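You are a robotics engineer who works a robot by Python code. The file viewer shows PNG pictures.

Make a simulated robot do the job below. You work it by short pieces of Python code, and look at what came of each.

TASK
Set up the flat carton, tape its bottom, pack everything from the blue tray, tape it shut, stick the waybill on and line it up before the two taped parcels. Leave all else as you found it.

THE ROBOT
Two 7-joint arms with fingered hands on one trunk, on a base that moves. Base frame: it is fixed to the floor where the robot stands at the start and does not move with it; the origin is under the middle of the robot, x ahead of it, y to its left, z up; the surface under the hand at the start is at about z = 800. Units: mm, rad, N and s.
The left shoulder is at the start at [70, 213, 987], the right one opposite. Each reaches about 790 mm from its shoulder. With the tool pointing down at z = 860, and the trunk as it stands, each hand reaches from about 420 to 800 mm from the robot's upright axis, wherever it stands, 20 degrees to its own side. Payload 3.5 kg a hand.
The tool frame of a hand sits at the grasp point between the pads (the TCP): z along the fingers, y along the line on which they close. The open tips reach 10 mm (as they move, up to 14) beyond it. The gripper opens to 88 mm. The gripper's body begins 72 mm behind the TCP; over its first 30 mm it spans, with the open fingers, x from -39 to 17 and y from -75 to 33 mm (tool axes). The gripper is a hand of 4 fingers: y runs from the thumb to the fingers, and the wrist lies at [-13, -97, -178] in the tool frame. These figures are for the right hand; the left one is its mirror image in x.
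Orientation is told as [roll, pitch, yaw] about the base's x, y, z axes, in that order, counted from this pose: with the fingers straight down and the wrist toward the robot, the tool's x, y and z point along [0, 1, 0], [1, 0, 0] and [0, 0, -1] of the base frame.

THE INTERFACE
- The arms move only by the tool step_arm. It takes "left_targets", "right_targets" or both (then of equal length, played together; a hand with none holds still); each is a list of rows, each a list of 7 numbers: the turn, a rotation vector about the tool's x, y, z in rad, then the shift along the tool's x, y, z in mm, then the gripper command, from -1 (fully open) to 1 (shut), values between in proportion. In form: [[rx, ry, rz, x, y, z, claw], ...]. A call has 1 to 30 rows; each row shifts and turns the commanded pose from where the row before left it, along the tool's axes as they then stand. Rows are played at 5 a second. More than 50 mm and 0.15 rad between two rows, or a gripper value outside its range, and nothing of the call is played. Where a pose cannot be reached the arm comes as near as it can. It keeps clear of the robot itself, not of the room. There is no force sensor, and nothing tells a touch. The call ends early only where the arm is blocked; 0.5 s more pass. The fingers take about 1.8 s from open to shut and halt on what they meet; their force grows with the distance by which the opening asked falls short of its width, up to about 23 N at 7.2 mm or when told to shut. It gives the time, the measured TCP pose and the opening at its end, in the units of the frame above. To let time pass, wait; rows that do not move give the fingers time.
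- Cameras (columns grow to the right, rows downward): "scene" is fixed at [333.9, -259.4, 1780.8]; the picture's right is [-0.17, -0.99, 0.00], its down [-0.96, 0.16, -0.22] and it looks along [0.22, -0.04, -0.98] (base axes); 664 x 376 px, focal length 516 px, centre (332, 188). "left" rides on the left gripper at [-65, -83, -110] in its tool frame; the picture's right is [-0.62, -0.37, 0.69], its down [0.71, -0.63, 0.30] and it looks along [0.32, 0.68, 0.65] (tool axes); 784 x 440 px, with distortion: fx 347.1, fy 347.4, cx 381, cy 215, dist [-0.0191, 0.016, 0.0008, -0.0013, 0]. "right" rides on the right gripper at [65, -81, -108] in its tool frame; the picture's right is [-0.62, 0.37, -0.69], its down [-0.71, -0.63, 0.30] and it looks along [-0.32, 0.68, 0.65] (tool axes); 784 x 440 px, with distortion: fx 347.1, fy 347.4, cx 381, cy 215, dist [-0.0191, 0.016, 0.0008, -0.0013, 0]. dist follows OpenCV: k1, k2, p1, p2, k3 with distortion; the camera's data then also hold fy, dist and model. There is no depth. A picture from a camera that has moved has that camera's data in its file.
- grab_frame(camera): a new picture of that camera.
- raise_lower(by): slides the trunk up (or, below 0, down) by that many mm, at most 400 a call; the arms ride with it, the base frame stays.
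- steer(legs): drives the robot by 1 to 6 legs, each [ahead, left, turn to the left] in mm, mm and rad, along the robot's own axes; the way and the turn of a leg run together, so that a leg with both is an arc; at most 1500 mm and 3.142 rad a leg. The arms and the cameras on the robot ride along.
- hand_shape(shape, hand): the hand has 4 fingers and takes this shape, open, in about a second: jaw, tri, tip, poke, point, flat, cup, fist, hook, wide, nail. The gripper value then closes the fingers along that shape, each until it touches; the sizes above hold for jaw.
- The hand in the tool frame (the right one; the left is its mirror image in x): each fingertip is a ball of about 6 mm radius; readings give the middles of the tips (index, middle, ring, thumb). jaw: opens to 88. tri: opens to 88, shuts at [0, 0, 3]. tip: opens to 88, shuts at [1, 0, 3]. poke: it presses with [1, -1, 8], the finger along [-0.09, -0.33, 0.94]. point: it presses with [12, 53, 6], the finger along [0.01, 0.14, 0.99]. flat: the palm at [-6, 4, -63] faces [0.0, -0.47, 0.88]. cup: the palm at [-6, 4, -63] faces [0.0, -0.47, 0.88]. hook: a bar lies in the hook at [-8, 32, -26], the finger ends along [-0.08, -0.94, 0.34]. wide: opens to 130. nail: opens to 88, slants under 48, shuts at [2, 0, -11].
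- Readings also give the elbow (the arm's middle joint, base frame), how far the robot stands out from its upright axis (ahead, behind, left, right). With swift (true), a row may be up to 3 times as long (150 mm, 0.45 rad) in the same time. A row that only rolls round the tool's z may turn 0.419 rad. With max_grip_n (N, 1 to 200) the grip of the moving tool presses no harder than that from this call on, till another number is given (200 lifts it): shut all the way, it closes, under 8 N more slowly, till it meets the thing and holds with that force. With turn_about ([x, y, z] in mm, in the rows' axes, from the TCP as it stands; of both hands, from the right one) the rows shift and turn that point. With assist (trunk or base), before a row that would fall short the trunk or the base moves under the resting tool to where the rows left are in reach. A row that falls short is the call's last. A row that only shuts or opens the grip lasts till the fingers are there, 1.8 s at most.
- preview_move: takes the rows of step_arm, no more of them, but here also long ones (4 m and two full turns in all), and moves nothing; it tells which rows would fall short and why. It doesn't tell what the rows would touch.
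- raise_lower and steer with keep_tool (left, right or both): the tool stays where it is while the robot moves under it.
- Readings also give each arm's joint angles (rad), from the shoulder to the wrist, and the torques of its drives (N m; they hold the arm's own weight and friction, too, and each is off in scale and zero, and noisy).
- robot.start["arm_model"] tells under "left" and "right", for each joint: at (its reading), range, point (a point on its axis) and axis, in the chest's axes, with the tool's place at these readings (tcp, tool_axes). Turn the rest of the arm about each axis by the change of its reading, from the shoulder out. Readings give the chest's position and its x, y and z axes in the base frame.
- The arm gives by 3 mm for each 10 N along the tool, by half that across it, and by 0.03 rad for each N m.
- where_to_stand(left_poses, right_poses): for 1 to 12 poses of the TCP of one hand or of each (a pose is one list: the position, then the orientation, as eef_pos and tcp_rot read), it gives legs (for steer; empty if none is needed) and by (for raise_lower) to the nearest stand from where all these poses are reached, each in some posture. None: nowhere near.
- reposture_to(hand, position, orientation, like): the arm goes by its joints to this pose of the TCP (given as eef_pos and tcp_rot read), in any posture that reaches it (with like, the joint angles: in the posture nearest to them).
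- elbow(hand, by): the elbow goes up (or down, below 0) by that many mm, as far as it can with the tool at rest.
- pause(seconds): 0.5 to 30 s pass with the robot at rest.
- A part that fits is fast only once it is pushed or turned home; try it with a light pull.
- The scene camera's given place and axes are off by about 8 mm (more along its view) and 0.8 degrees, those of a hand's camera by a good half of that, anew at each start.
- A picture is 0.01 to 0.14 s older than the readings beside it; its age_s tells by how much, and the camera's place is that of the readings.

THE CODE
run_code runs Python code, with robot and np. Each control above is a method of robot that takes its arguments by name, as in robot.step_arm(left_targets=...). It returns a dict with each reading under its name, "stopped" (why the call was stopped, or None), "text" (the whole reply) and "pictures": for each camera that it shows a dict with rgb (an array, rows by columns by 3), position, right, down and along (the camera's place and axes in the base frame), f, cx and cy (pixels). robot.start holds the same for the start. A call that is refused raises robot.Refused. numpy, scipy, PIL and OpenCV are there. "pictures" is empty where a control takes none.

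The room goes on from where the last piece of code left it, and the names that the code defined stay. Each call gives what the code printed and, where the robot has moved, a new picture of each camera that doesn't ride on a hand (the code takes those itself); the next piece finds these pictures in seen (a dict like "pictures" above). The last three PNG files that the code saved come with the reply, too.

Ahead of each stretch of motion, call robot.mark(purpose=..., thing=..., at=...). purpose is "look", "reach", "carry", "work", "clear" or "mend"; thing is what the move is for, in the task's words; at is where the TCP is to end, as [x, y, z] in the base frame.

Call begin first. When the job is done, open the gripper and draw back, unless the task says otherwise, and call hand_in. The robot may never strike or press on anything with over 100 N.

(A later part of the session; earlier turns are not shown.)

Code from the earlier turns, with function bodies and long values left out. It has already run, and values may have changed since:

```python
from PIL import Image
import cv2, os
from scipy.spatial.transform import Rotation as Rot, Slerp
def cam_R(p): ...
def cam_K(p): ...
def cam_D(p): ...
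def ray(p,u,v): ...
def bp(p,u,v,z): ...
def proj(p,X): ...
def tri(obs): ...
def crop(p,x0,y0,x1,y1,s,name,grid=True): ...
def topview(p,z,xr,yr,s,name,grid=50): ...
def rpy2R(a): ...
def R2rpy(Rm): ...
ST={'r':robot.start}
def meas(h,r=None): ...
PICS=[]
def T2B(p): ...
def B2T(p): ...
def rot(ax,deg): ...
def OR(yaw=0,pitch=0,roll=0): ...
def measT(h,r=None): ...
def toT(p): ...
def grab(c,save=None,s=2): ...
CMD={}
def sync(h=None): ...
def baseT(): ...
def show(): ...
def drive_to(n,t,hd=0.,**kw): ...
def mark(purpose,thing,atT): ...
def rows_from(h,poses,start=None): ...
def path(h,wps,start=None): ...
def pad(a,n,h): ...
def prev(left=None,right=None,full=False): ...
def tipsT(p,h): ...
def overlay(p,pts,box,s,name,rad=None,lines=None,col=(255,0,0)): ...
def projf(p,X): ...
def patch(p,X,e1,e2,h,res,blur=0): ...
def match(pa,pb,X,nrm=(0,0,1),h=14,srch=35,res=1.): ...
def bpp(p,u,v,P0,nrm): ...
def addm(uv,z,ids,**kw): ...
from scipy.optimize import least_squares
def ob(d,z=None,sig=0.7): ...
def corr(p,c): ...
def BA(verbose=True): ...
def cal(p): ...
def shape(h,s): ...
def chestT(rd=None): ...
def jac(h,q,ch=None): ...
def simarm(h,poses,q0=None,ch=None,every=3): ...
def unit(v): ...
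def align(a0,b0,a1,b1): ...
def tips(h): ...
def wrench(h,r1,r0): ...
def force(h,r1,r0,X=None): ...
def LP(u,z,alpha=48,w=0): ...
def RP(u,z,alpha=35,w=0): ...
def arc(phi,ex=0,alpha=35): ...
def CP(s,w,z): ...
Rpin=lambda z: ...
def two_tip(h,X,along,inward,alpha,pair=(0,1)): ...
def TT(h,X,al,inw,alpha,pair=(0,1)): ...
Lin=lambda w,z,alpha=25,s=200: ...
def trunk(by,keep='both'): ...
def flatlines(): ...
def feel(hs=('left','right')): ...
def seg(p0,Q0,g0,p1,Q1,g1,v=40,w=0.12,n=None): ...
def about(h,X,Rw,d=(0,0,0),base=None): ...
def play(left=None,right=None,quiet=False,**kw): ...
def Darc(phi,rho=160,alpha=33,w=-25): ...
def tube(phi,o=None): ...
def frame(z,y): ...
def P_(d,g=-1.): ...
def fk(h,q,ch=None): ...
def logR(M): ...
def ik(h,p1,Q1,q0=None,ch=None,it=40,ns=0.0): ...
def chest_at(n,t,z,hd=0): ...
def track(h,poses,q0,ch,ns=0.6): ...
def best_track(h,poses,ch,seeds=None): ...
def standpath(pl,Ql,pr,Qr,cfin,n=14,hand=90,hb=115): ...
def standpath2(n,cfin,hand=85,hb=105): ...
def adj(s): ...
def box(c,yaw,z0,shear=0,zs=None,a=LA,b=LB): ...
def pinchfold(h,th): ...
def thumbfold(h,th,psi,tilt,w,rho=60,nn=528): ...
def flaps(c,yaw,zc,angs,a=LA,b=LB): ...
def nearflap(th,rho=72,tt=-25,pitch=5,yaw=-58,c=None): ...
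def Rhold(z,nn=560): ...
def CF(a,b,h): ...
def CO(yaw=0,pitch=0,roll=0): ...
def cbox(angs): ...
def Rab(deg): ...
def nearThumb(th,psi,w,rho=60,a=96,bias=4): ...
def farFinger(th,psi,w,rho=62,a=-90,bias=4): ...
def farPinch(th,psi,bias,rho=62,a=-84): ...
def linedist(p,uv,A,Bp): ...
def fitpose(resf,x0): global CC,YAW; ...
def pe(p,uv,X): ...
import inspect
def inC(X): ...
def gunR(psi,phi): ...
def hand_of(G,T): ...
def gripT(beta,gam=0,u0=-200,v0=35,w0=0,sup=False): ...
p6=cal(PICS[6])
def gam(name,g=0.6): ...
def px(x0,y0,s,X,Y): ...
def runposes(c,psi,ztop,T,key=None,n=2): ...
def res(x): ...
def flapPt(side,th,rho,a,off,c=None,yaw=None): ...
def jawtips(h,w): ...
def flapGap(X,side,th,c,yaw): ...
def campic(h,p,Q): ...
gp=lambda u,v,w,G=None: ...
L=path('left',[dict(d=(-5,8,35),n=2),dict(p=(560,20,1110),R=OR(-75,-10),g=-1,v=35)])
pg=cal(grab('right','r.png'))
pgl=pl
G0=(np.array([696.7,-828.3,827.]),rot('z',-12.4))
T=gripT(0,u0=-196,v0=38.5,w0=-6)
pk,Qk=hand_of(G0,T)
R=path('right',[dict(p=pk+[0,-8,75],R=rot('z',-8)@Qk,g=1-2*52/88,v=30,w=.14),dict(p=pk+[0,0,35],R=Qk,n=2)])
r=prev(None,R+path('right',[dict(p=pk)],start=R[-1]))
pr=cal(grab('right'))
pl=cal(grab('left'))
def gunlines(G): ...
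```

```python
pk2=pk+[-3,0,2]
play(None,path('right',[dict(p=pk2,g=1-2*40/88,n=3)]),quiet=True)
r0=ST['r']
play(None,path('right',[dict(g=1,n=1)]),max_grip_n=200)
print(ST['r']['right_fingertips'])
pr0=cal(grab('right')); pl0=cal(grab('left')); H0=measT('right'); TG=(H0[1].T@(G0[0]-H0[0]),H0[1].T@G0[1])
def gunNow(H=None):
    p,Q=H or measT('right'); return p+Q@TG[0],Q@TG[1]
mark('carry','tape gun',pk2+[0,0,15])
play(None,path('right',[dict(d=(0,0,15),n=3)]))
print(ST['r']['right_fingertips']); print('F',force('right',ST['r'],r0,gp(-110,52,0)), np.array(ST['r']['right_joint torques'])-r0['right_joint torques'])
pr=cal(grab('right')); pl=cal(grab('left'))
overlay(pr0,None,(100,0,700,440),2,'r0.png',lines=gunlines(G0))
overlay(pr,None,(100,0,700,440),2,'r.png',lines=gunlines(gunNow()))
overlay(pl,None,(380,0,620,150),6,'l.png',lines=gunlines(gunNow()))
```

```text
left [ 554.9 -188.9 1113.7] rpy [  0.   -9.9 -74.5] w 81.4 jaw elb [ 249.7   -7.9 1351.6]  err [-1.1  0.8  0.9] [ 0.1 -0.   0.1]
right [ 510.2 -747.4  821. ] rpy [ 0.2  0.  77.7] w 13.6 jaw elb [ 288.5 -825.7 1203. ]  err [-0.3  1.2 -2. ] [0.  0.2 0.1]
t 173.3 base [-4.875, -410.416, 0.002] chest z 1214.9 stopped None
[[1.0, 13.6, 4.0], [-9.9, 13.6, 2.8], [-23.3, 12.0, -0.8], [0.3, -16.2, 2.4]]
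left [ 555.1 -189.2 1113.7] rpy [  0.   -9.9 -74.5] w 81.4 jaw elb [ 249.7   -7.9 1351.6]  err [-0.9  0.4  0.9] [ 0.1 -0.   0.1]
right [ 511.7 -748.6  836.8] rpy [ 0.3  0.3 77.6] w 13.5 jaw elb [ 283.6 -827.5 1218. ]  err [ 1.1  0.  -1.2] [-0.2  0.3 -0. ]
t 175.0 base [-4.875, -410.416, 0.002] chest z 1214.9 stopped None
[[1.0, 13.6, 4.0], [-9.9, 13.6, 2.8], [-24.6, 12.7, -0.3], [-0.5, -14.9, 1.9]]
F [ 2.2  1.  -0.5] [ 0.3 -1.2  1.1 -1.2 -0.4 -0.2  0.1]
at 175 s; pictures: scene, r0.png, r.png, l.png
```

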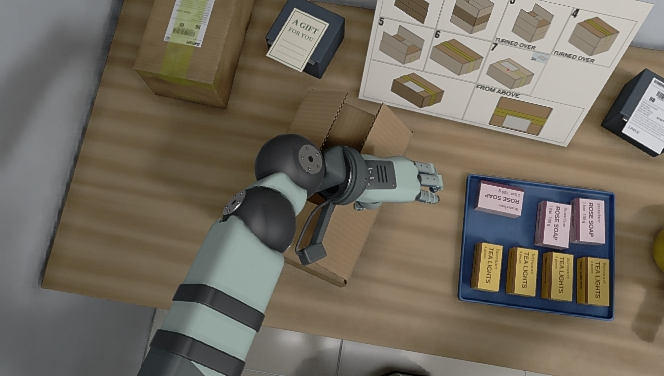

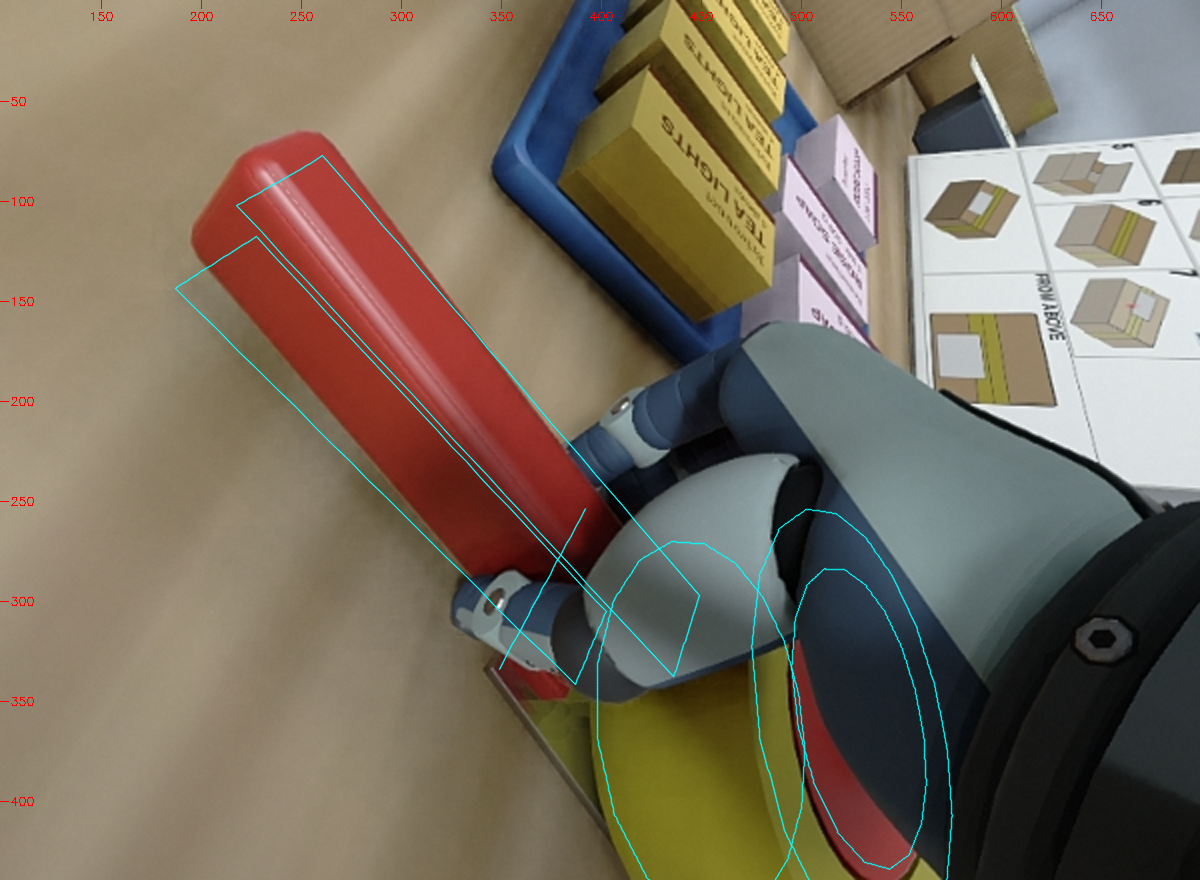

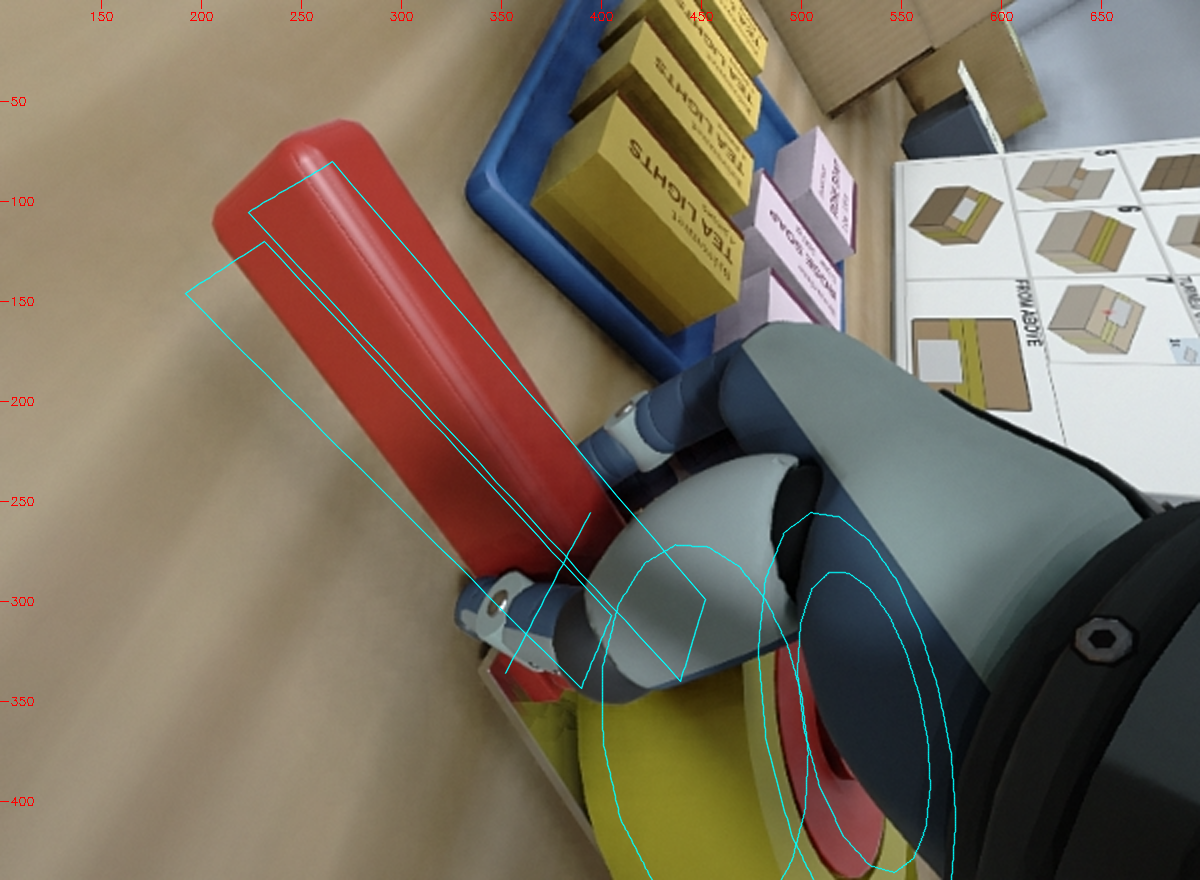

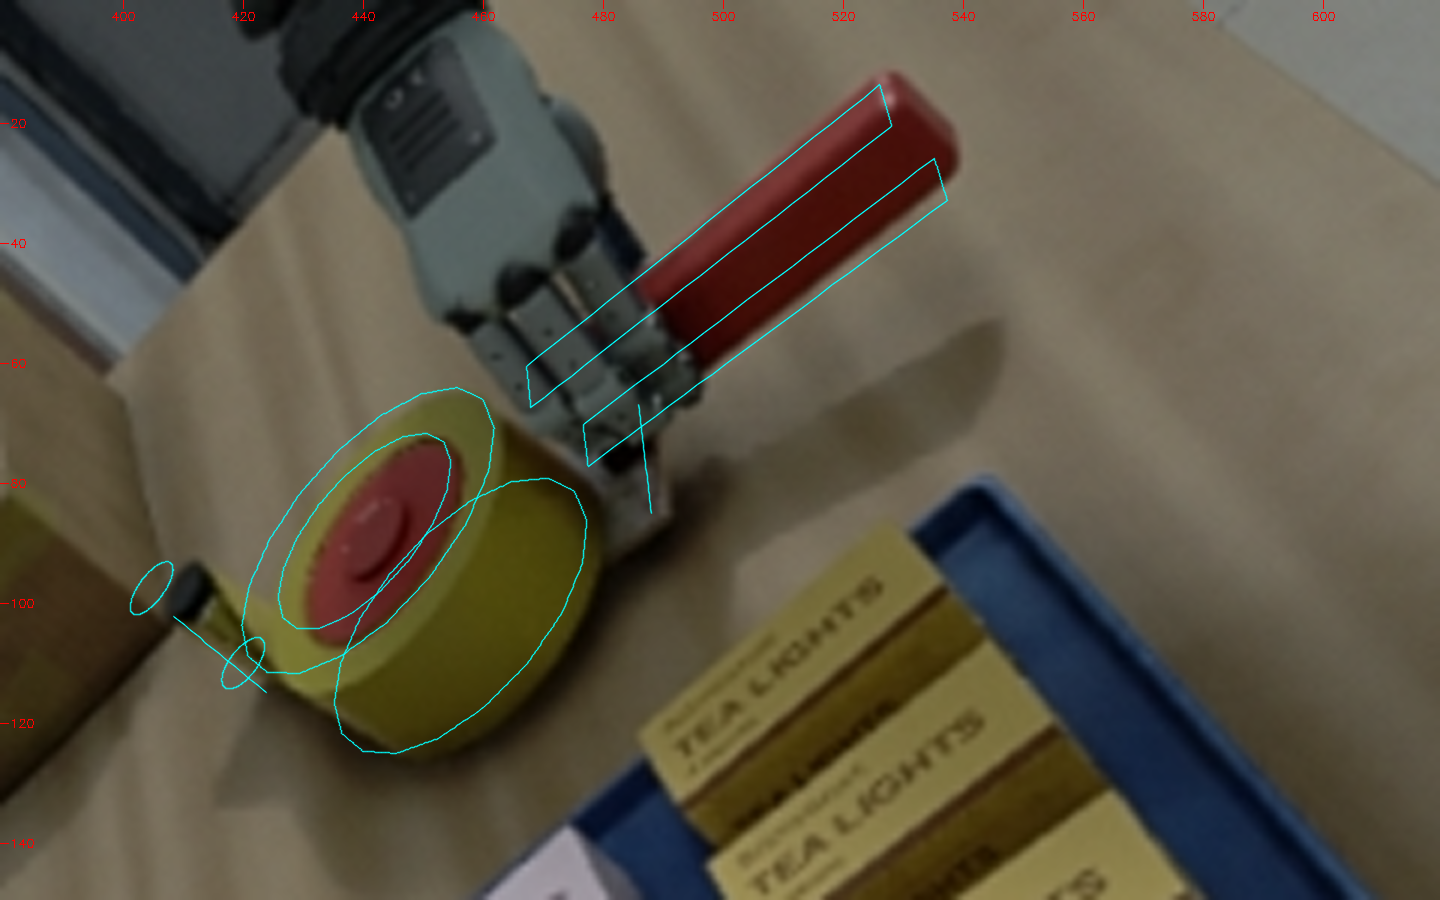

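```python
ang=np.linspace(0,2*np.pi,24,endpoint=False)
GP=np.array([(11.5*np.cos(a),11.5*np.sin(a),w) for a in ang for w in(-27,26)]+[(-101+54*np.cos(a),61+54*np.sin(a),w) for a in ang for w in(-25,25)]+[(u,v,w) for u in(-166,-297) for v in(28,49) for w in(-15,15)]+[(-178,22,-27),(-177,77.5,-27),(-81,11,-27)])
def handFor(G): Q=G[1]@TG[1].T; return G[0]-Q@TG[0],Q
Gs=[]
for s in np.linspace(0,1,15)[1:]:
    Rg=gunR(-12.4-2.6*s,38*s)@rot('x',-90*(1-s)); o=np.array([696.7,-828.3,0])+(np.array([650,-765,0])-[696.7,-828.3,0])*s**1.5
    o[2]=812+6*s-(GP@Rg.T)[:,2].min(); Gs.append((o,Rg))
R=[(*handFor(G),1) for G in Gs]
for x in R[::3]+R[-1:]: print(x[0],'wrist',x[0]+x[1]@[-13,-97,-178],'cam',x[0]+x[1]@[65,-81,-108])
r=prev(None,R)
```

```text
[ 509.8 -745.2  848.5] wrist [ 505.6 -863.4 1013.6] cam [ 431.3 -822.7  949.8]
[ 509.4 -737.9  891.8] wrist [ 506.9 -906.3 1005.4] cam [ 431.9 -843.1  965.1]
[ 511.8 -732.2  928.6] wrist [ 496.5 -928.5  978.2] cam [ 426.9 -849.3  967.6]
[ 516.3 -728.4  957.2] wrist [ 473.8 -926.4  941.9] cam [ 416.4 -839.9  963.4]
[ 521.3 -725.7  977.7] wrist [ 441.5 -898.7  907.4] cam [ 402.4 -814.8  959. ]
[ 522.8 -724.7  982.9] wrist [ 429.6 -884.   898. ] cam [ 397.5 -803.1  958.7]
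every row is in reach
right fingertips at the last pose, as now bent (base frame): [[262.0, -853.0, 996.0], [272.0, -861.0, 986.0], [280.0, -868.0, 978.0], [251.0, -848.0, 970.0]]
at 178 s; pictures: scene
```

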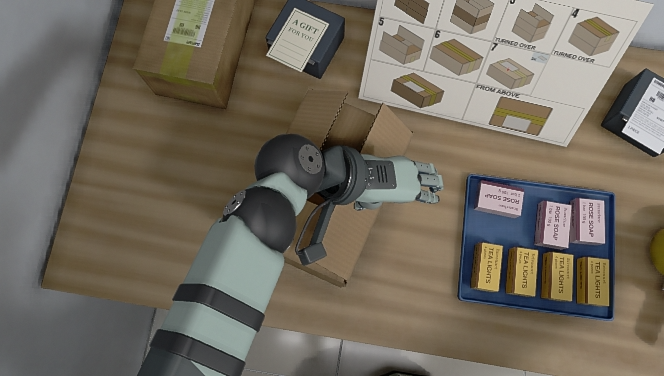

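```python
mark('carry','tape gun (stand it upright)',R[-1][0])
play(None,R)
print(ST['r']['right_fingertips'])
pr=cal(grab('right')); pl=cal(grab('left'))
overlay(pr,None,(100,0,700,440),2,'r.png',lines=gunlines(gunNow()))
overlay(pl,None,(330,0,570,170),6,'l.png',lines=gunlines(gunNow()))
```

```text
left [ 555.  -189.2 1113.6] rpy [  0.   -9.9 -74.5] w 81.4 jaw elb [ 250.8   -9.4 1354.4]  err [-1.   0.5  0.8] [ 0.1 -0.   0.1]
right [ 522.6 -722.8  982.9] rpy [ 90.1 -52.3 -15. ] w 13.1 jaw elb [ 168.  -815.4 1017.4]  err [-0.2  1.9 -0. ] [-0.1 -0.1 -0.1]
t 182.3 base [-4.875, -410.416, 0.002] chest z 1213.7 stopped None
[[0.6, 12.7, 2.7], [-10.8, 12.2, 3.1], [-22.8, 9.7, -0.1], [-1.3, -16.0, 2.4]]
at 183 s; pictures: scene, r.png, l.png
```

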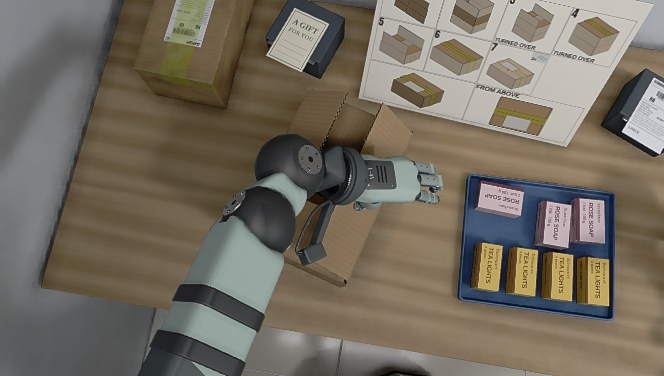

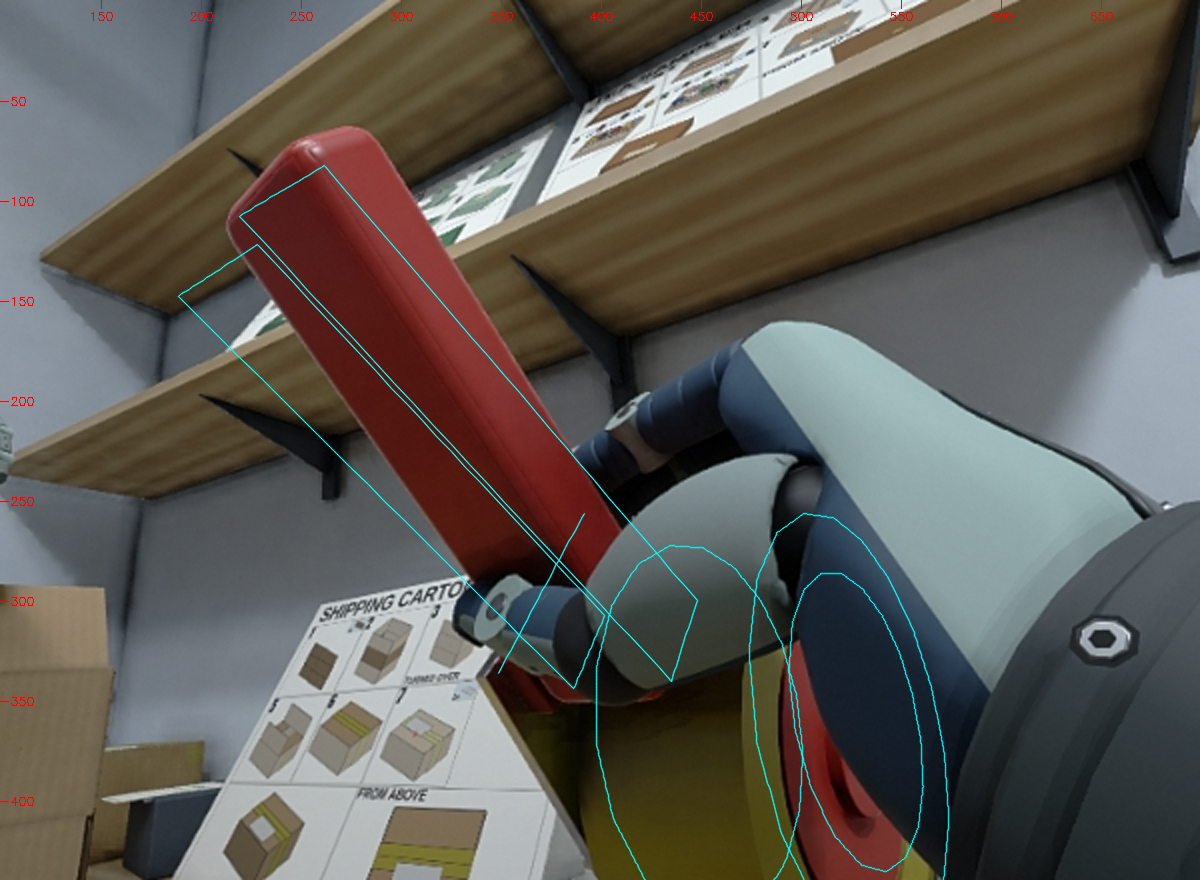

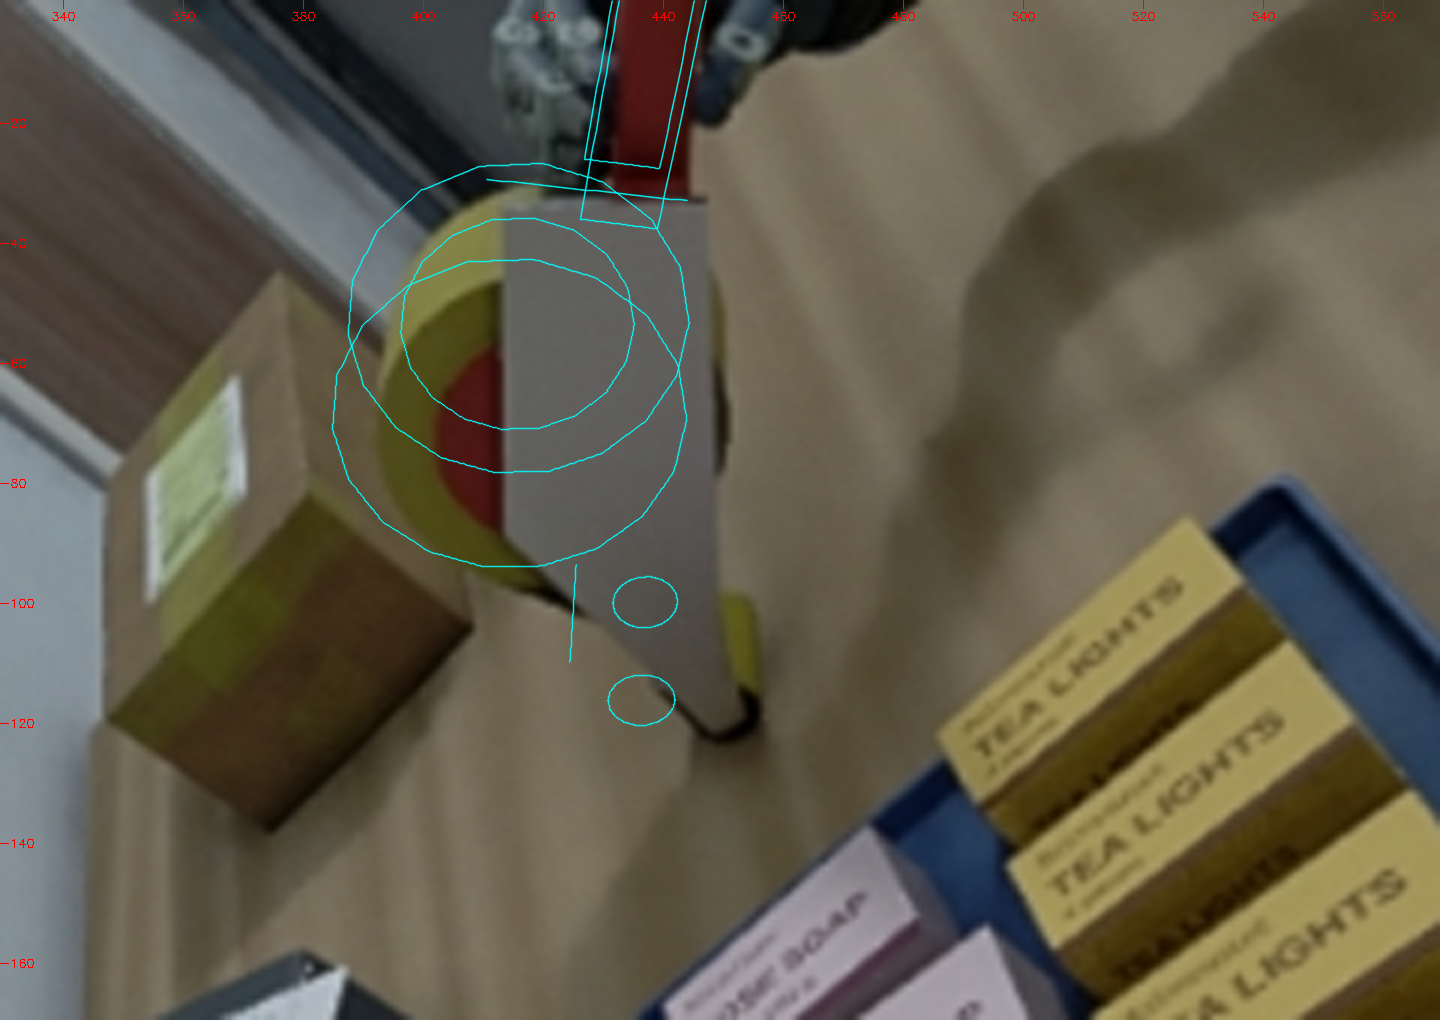

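```python
from scipy.spatial import ConvexHull
from scipy import ndimage as ndi
SPH=np.array([unit(np.array([i,j,k],float)) for i in(-1,-.4,0,.4,1) for j in(-1,-.4,0,.4,1) for k in(-1,-.4,0,.4,1) if max(abs(i),abs(j),abs(k))==1])
def rbox(u0,u1,v0,v1,w0,w1,r):
    c=np.array([u0+u1,v0+v1,w0+w1])/2; h=np.abs([u1-u0,v1-v0,w1-w0])/2-r
    out=[]
    for s in np.array(np.meshgrid([-1,1],[-1,1],[-1,1])).reshape(3,-1).T:
        out.append(c+h*s+r*SPH[(SPH*s>=0).all(1)])
    return np.vstack(out)
def cyl(u,v,r,w0,w1,n=48): return np.array([(u+r*np.cos(a),v+r*np.sin(a),w) for a in np.linspace(0,2*np.pi,n,endpoint=False) for w in(w0,w1)])
def undist(p,uv):
    return cv2.undistortPoints(np.array(uv,float).reshape(-1,1,2),cam_K(p),cam_D(p)).reshape(-1,2)
def hulldist(p,xy,P):
    Xc=(P-p['position'])@cam_R(p); q=Xc[:,:2]/np.maximum(Xc[:,2:],5); E=ConvexHull(q).equations
    return (xy@E[:,:2].T+E[:,2]).max(1)*p['f']
def redmask(p):
    im=p['rgb'].astype(float)+4; return (im[...,0]/(im[...,1]+im[...,2]+1)>0.95)&(im[...,0]>im[...,1]*1.7)
def contour(mask,seed,keep):
    lab,_=ndi.label(ndi.binary_fill_holes(mask)); m=ndi.binary_fill_holes(ndi.binary_closing(lab==lab[seed[1],seed[0]],iterations=2))
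    M=cv2.resize(cv2.GaussianBlur(m.astype(np.float32),(0,0),.8),None,fx=4,fy=4,interpolation=cv2.INTER_LINEAR)>.5
    c=max(cv2.findContours(M.astype(np.uint8),cv2.RETR_EXTERNAL,cv2.CHAIN_APPROX_NONE)[0],key=len)[:,0]
    c=(c[::12]+.5)/4-.5; return c[keep(c[:,0],c[:,1])]
ids=[i for i in range(len(PICS))][-12:]
for i in ids: print(i,np.round(PICS[i]['position']),PICS[i]['rgb'].shape)
print(pg['id'],pgl['id'],pr0['id'])
```

```text
123 [ 367. -105. 1144.] (440, 784, 3)
124 [ 367. -105. 1144.] (440, 784, 3)
125 [ 445. -802. 1094.] (440, 784, 3)
126 [ 466. -111. 1207.] (440, 784, 3)
127 [ 435. -815.  963.] (440, 784, 3)
128 [ 465. -110. 1206.] (440, 784, 3)
129 [ 432. -814.  929.] (440, 784, 3)
130 [ 466. -111. 1206.] (440, 784, 3)
131 [ 432. -815.  945.] (440, 784, 3)
132 [ 466. -111. 1206.] (440, 784, 3)
133 [ 398. -803.  957.] (440, 784, 3)
134 [ 465. -111. 1206.] (440, 784, 3)
125 126 129
at 183 s; pictures: none, as the robot has not moved
```

```python
p127=cal(PICS[127])
obs=[(p127,contour(redmask(p127),(230,190),lambda u,v:(v<290)&(u<372))),(pg,contour(redmask(pg),(80,235),lambda u,v:(u>4)&((u<140)|(v<225)))),(pgl,contour(redmask(pgl),(515,45),lambda u,v:(v<70)&~((u<495)&(v>68)))),(p6,contour(redmask(p6),(245,190),lambda u,v:(v>165)))]
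obs=[(p,undist(p,c)) for p,c in obs]
def f(x):
    G=(G0[0],rot('z',-12.4+x[7])); P=G[0]+rbox(*x[:7])@G[1].T
    return np.concatenate([hulldist(p,xy,P) for p,xy in obs]+[[x[7]*.3]])
s=least_squares(f,[-166,-297,28,49,-15,15,4,0],loss='soft_l1',diff_step=1e-3,x_scale=1); print(s.x,np.abs(f(s.x)).mean())
HB_=s.x[:7]; HP=rbox(*HB_); dz=s.x[7]
```

```text
[-163.8 -293.7   25.1   42.2  -16.5   15.2    0.    -1.4] 2.038337298760767
at 183 s; pictures: none, as the robot has not moved
```

```python
def drawc(p,c,box_,s,name,lines=None):
    overlay(p,None,box_,s,name,lines=lines); im=np.array(Image.open(name))
    for u,v in c: cv2.circle(im,(int((u-box_[0]+.5)*s),int((v-box_[1]+.5)*s)),2,(0,255,0),-1)
    Image.fromarray(im).save(name); return im
cs=[contour(redmask(p127),(230,190),lambda u,v:(v<290)&(u<372)),contour(redmask(pg),(80,235),lambda u,v:(u>4)&((u<140)|(v<225))),contour(redmask(pgl),(515,45),lambda u,v:(v<70)&~((u<495)&(v>68))),contour(redmask(p6),(245,190),lambda u,v:(v>165))]
a=drawc(p127,cs[0],(130,80,430,330),2,'a.png'); b=drawc(pg,cs[1],(0,110,300,360),2,'a.png'); c=drawc(pgl,cs[2],(460,0,560,100),6,'a.png')[:500]; d=drawc(p6,cs[3],(180,120,330,245),4,'a.png')
Image.fromarray(np.vstack([np.hstack([a,b]),np.hstack([c,d])])).save('a.png')
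G=(G0[0],rot('z',-12.4+dz)); P=G[0]+HP@G[1].T
for p,xy in obs: print(np.round(hulldist(p,xy,P)[::4],1))
```

```text
[ 0.4  0.6  0.6  0.4  0.1 -2.5  0.5  0.5 -0.1  0.1  0.4  0.3 -0.2 -0.1  0.2  0.2  0.2 -0.2  0.1 -0.4  0.3  0.4  0.4  0.7  0.6 -0.1  0.2  0.2  0.1  0.2  0.2
  0.1 -0.2 -0.3 -0.1 -0.  -0.1 -2. ]
[  0.5  -0.2   0.1   0.4  -0.3  -0.   -0.2  -0.2  -0.2   0.1  -0.1  -0.1  -0.1  -0.6 -17.7 -16.9 -16.4 -15.1 -10.9 -10.7 -10.8 -10.8   2.1   1.9   1.    1.6
   2.7   2.5   1.8   1.4   1.    0.6   0.7  -0.2   0.1  -1.1]
[-0.5 -2.6 -0.7 -0.3  0.1  0.2 -2.2 -2.2 -2.4 -2.4 -2.9  0.1]
[-0.   0.   0.3  0.1  0.6  0.7 -1.7 -1.1 -1.7 -9.8 -9.5 -8.8 -8.3  0.3  0.6]
at 183 s; pictures: a.png
```

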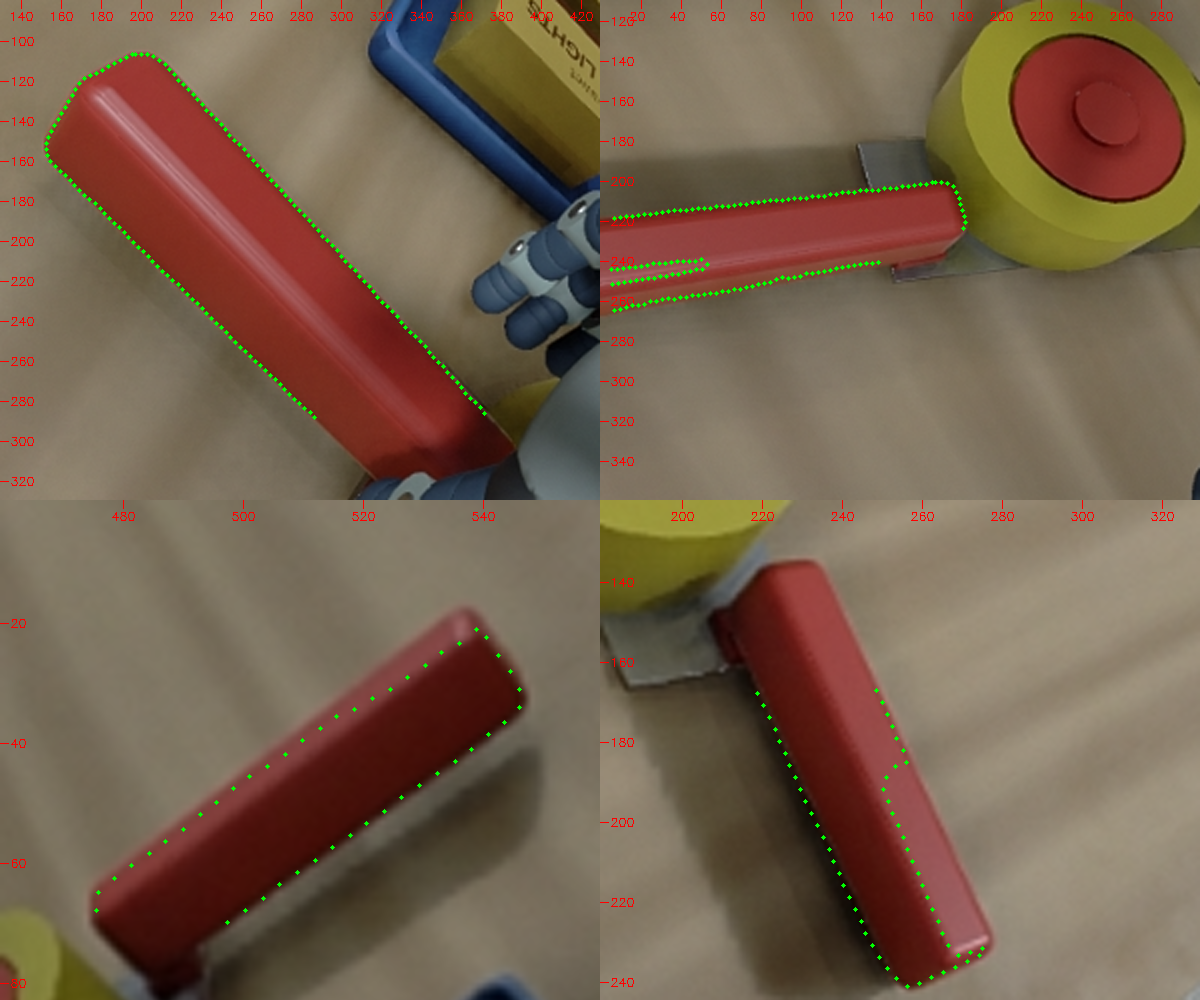

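```python
def redmask(p):
    im=cv2.GaussianBlur(p['rgb'].astype(np.float32),(0,0),.6)+3; Rr,Gg,Bb=im.transpose(2,0,1); return (Rr-Gg>0.27*Rr)&(Rr-Gg>2.2*(Gg-Bb))
cs=[contour(redmask(p127),(230,190),lambda u,v:(v<290)&(u<372)),contour(redmask(pg),(80,235),lambda u,v:(u>4)&((u<140)|(v<225))),contour(redmask(pgl),(515,45),lambda u,v:(v<70)&~((u<495)&(v>68))),contour(redmask(p6),(245,190),lambda u,v:(v>165))]
obs=[(p,undist(p,c)) for p,c in zip((p127,pg,pgl,p6),cs)]
def f(x):
    G=(G0[0],rot('z',-12.4+x[6])); P=G[0]+rbox(*x[:6],4)@G[1].T
    return np.concatenate([hulldist(p,xy,P)-.4 for p,xy in obs])
s=least_squares(f,[-166,-297,28,49,-15,15,0.1],loss='soft_l1'); print(s.x,np.abs(f(s.x)).mean())
HB_=s.x[:6]; HP=rbox(*HB_,4); dz=s.x[6]
G0=(G0[0],rot('z',-12.4+dz))
def gunlines(G):
    f=lambda P:[gp(*x,G) for x in P]; u0,u1,v0,v1,w0,w1=HB_
    circ=lambda u,v,r,w:[(u+r*np.cos(a),v+r*np.sin(a),w) for a in np.linspace(0,2*np.pi,19)]
    H=[[(u0,v0,w),(u1,v0,w),(u1,v1,w),(u0,v1,w),(u0,v0,w)] for w in(w0,w1)]
    return [f(x) for x in H+[circ(0,0,11.5,25),circ(0,0,11.5,-25),circ(*ROLL,54,24),circ(*ROLL,54,-24),circ(*ROLL,37,24),[(-13,27,25),(-13,27,-25)],[(*PL1,-25),(*PL2,-25)]]]
inG=lambda X,G=None:(np.array(X,float)-(G or G0)[0])@(G or G0)[1]
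print('hub',inG(tri([(pg,*px(0,0,2,506,332)),(p6,*px(0,0,2,374,165)),(pgl,*px(395,5,8,410,685))])[0]), 'roller',inG(tri([(pg,*px(0,0,2,724,433)),(p6,*px(150,0,14,690,92)),(pgl,*px(395,5,8,132,778))])[0]))
print('plate',inG(bp(pg,*px(0,0,2,295,501),802)),inG(bp(pg,*px(0,0,2,258,365),802)),inG(bp(p6,*px(0,0,2,371,333),802)))
```

```text
[-164.1 -294.2   23.    43.   -15.    17.5   -1.3] 0.42697174722218817
hub [-106.4   60.    30.7] roller [-1.   0.3 25.8]
plate [-178.9   18.1  -25. ] [-178.8   72.9  -25. ] [-179.2   75.2  -25. ]
at 183 s; pictures: none, as the robot has not moved
```

```python
ROLL=(-106,60); PL1=(-179,18); PL2=(-179,74)
TG0=(H0[1].T@(G0[0]-H0[0]),H0[1].T@G0[1])
GC=np.array([-197,33,-6.])   # grasp point in gun frame
def relOf(x):
    """x: rotations (deg) about gun u,v,w at the grasp point, shifts (mm)"""
    Rr=TG0[1]@Rot.from_rotvec(np.radians(x[:3])).as_matrix(); c=TG0[0]+TG0[1]@(GC+x[3:6]); return c-Rr@GC,Rr
def fitgrip(pr,H,extra=None,x0=None,quiet=False):
    m=redmask(pr); G=gunNow(H); seed=np.round(proj(pr,np.array([gp(-255,33,0,G)]))[0]).astype(int)
    if not m[seed[1],seed[0]]:
        yy,xx=np.nonzero(m[:260,:400]); k=np.argmin((xx-seed[0])**2+(yy-seed[1])**2); seed=(xx[k],yy[k])
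    c=contour(m,seed,lambda u,v:(v>2)&(((u<345)&(v<275))|((v<205)&(u<400)))); xy=undist(pr,c)
    def f(x):
        t=relOf(x); G=(H[0]+H[1]@t[0],H[1]@t[1]); r=[hulldist(pr,xy,G[0]+HP@G[1].T)-.4,x[3:6]/np.array([1.,.7,1.]),x[:1]/3]
        if extra: r+=[np.atleast_1d(v) for v in extra(G)]
        return np.concatenate(r)
    s=least_squares(f,np.zeros(6)+.01 if x0 is None else x0,loss='soft_l1')
    if not quiet: print('grip rot uvw',s.x[:3],'shift',s.x[3:],'res',round(np.abs(f(s.x)[:len(xy)]).mean(),2), '' if not extra else f(s.x)[len(xy)+4:])
    return s.x
fitgrip(pr0,H0)
x=fitgrip(pr,measT('right')); TG=relOf(x); print('roller',gunNow()[0],gunNow()[1])
overlay(pr,None,(100,0,700,440),2,'r.png',lines=gunlines(gunNow()))
overlay(pl,None,(330,0,570,170),6,'l.png',lines=gunlines(gunNow()))
```

```text
grip rot uvw [ 0.7 -0.9 -4.2] shift [ 1.5 -0.6 -0.9] res 0.2 
grip rot uvw [-1.3  2.4 -7.9] shift [ 1.8 -1.1 -0.7] res 0.38 
roller [ 631.7 -750.2  810.9] [[ 0.7  0.7 -0.2]
 [-0.1 -0.2 -1. ]
 [-0.7  0.7 -0. ]]
at 183 s; pictures: r.png, l.png
```

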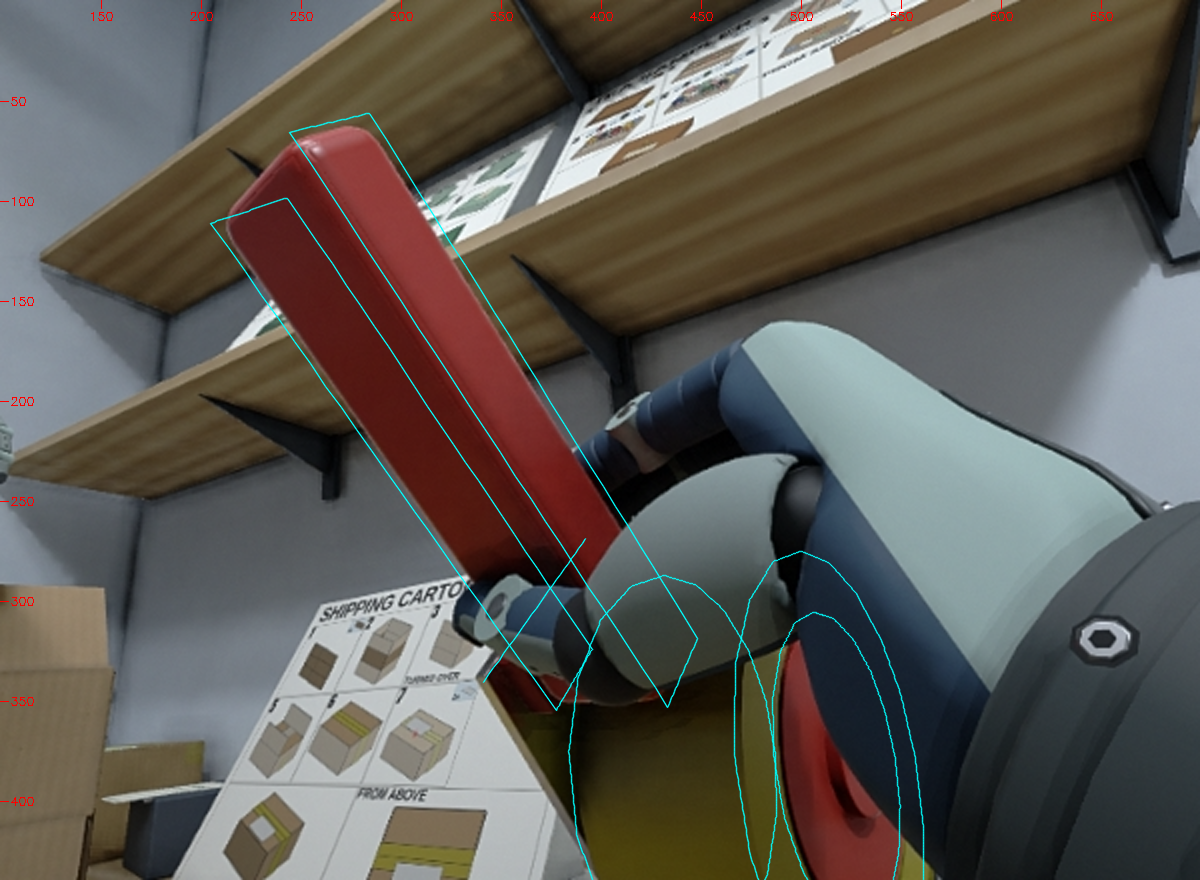

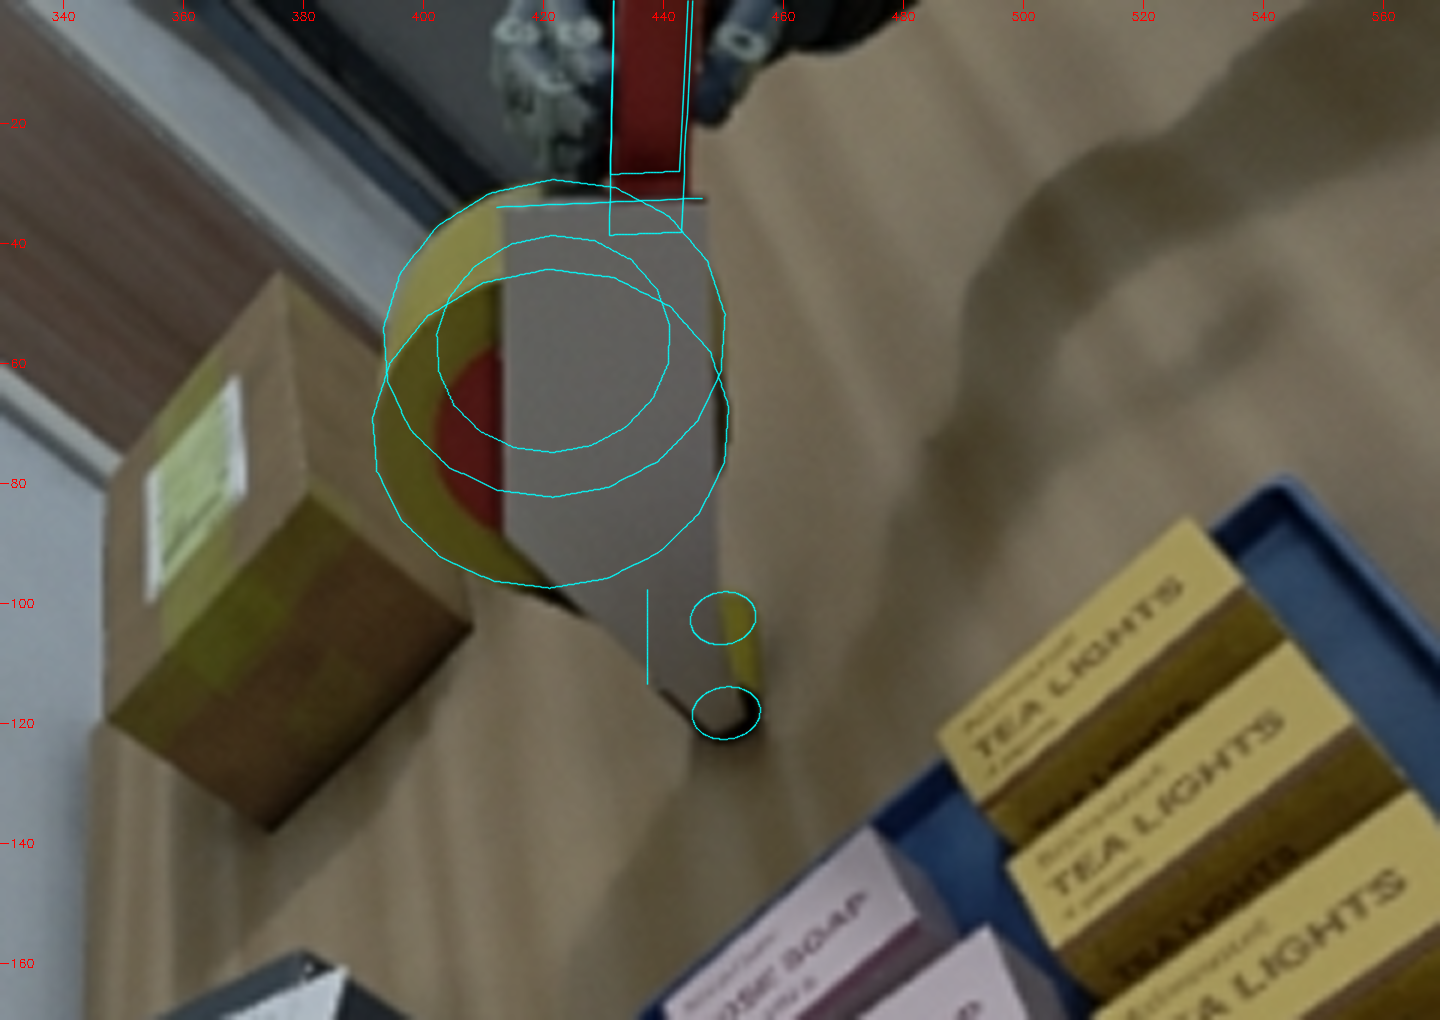

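```python
ob_=[(pr,px(100,0,2,10,474)),(pr,px(100,0,2,600,210)),(pr,px(100,0,2,1000,35)),(pgl,px(0,0,2,0,320)),(pgl,px(0,0,2,390,2))]
s=least_squares(lambda x:[linedist(p,uv,np.array([x[0],0,x[1]]),np.array([x[0],-500,x[1]])) for p,uv in ob_],[800,1300]); print(s.x,s.fun)
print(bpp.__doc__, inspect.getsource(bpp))
print('sheet top',tri([(pr,*px(100,0,2,319,605)),(cal(PICS[121]) if 0 else cal(PICS[122]),*px(0,0,2,1153,213))]))
```

```text
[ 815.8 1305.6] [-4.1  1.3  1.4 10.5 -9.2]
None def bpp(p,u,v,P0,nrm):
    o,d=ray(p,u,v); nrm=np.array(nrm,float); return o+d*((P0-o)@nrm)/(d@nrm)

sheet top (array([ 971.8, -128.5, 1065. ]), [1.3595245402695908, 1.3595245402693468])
at 183 s; pictures: none, as the robot has not moved
```

```python
def gunState(G=None):
    o,Rg=G or gunNow(); u,v,w=Rg.T
    return o,np.degrees(np.arctan2(w[0],-w[1])),np.degrees(np.arctan2(-u[2],v[2])),np.degrees(np.arcsin(w[2]))
def regrip(extra=None):
    global TG,pr,XG
    pr=cal(grab('right')); XG=fitgrip(pr,measT('right'),extra); TG=relOf(XG); o,psi,phi,tilt=gunState(); print('roller',o,'psi %.1f phi %.1f tilt %.1f'%(psi,phi,tilt))
r0=ST['r']
mark('carry','tape gun',CMD['right'][0]+[0,20,70])
play(None,path('right',[dict(d=(0,20,70),v=18)]))
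regrip(); print(ST['r']['right_fingertips']); print('F',force('right',ST['r'],r0,gp(-110,50,0,gunNow())))
pl=cal(grab('left')); overlay(pl,None,(330,0,570,170),5,'l.png',lines=gunlines(gunNow()))
```

```text
left [ 555.2 -189.4 1113.8] rpy [  0.   -9.9 -74.5] w 81.4 jaw elb [ 250.8   -9.4 1354.4]  err [-0.8  0.2  1. ] [ 0.1 -0.   0.1]
right [ 522.3 -702.1 1051.6] rpy [ 90.1 -51.9 -15.1] w 13.7 jaw elb [ 162.8 -854.3 1060.4]  err [-0.6  2.6 -1.3] [ 0.   0.2 -0.1]
t 184.4 base [-4.875, -410.416, 0.002] chest z 1213.9 stopped None
grip rot uvw [ -0.1   3.1 -19.3] shift [ 0.1 -0.  -1.2] res 0.39 
roller [ 596.6 -716.8  862.6] psi -13.0 phi 58.8 tilt -2.2
[[1.7, 13.5, 2.9], [-8.8, 9.6, 2.2], [-22.7, 5.6, -0.7], [1.4, -17.0, 1.9]]
F [ 1.6 -1.   3.4]
at 185 s; pictures: scene, l.png
```

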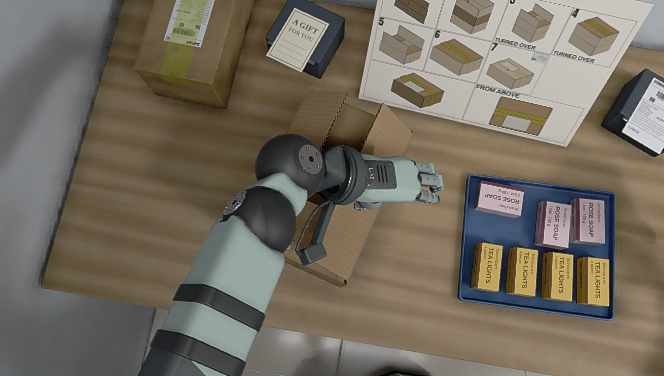

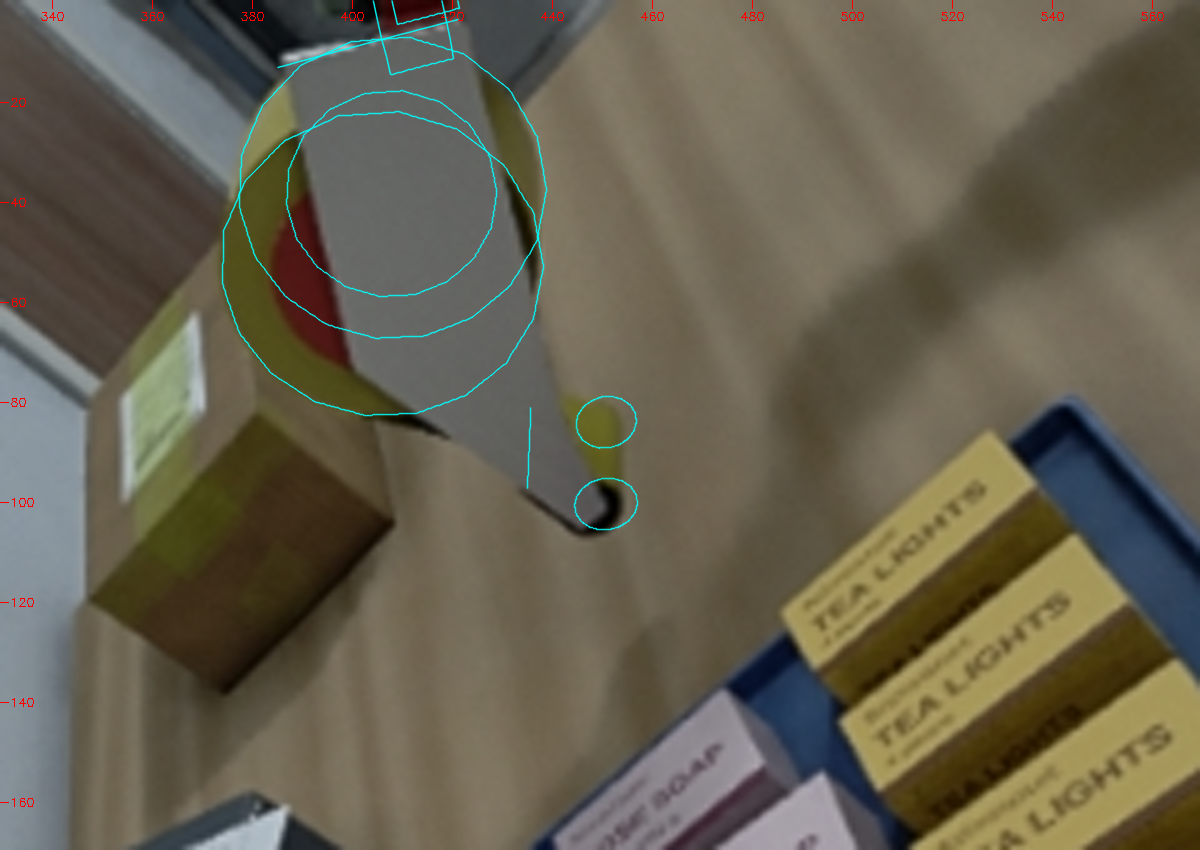

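```python
def planeview(p,O,ex,ey,xr,yr,s,name,grid=10,g=.7):
    xs=np.arange(xr[0],xr[1],1/s); ys=np.arange(yr[0],yr[1],1/s); Xg,Yg=np.meshgrid(xs,ys)
    pts=O+Xg.reshape(-1,1)*ex+Yg.reshape(-1,1)*ey; Xc=(pts-p['position'])@cam_R(p)
    x=Xc[:,0]/Xc[:,2];y=Xc[:,1]/Xc[:,2];k=cam_D(p);r2=x*x+y*y;rad=1+k[0]*r2+k[1]*r2**2
    xd=x*rad+2*k[2]*x*y+k[3]*(r2+2*x*x); yd=y*rad+k[2]*(r2+2*y*y)+2*k[3]*x*y; K=cam_K(p);u=K[0,0]*xd+K[0,2];v=K[1,1]*yd+K[1,2]
    bad=(Xc[:,2]<=1)|(r2>3);u[bad]=-10;v[bad]=-10
    im=cv2.remap(p['rgb'],u.reshape(Xg.shape).astype(np.float32),v.reshape(Xg.shape).astype(np.float32),cv2.INTER_CUBIC); im=((im/255.)**g*255).astype(np.uint8)
    if grid:
        ov=im.copy()
        for a in range(int(np.ceil(xr[0]/grid))*grid,int(xr[1]),grid):
            c=int((a-xr[0])*s); cv2.line(ov,(c,0),(c,im.shape[0]),(0,255,255),1); [cv2.putText(m,str(a),(c+2,12),0,0.4,(255,0,0),1) for m in(im,ov)]
        for a in range(int(np.ceil(yr[0]/grid))*grid,int(yr[1]),grid):
            c=int((a-yr[0])*s); cv2.line(ov,(0,c),(im.shape[1],c),(0,255,255),1); [cv2.putText(m,str(a),(2,c-2),0,0.4,(255,0,0),1) for m in(im,ov)]
        im=cv2.addWeighted(im,0.8,ov,0.2,0)
    if name: Image.fromarray(im).save(name)
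    return im
p122=cal(PICS[[i for i in range(115,125) if PICS[i]['rgb'].shape[1]>700 and np.linalg.norm(PICS[i]['position']-[367,-105,1144])<10][0]])
pL=np.array([698.7,-81.6,1033.5]); QL=OR(-54.6,-27.7)
print(QL.T@(p122['position']-pL))
planeview(p122,pL+QL@[-5,0,0],QL[:,1],QL[:,2],(-80,60),(-120,20),6,'a.png')
pp=cal(PICS[134]); print(measT('right'))
H=(np.array([522.6,-722.8,982.9]),OR(-15,-52.3,90.1)); print(H[1].T@(pp['position']-H[0]))
crop(pp,395,0,495,50,12,'b.png'); gam('b.png')
```

```text
[-289.5 -100.1 -187.8]
(array([ 522.3, -702.1, 1051.6]), array([[-0.8,  0.6,  0.3],
       [ 0.2, -0.2,  1. ],
       [ 0.6,  0.8,  0. ]]))
[304.   46.1 576.7]
at 185 s; pictures: a.png, b.png
```

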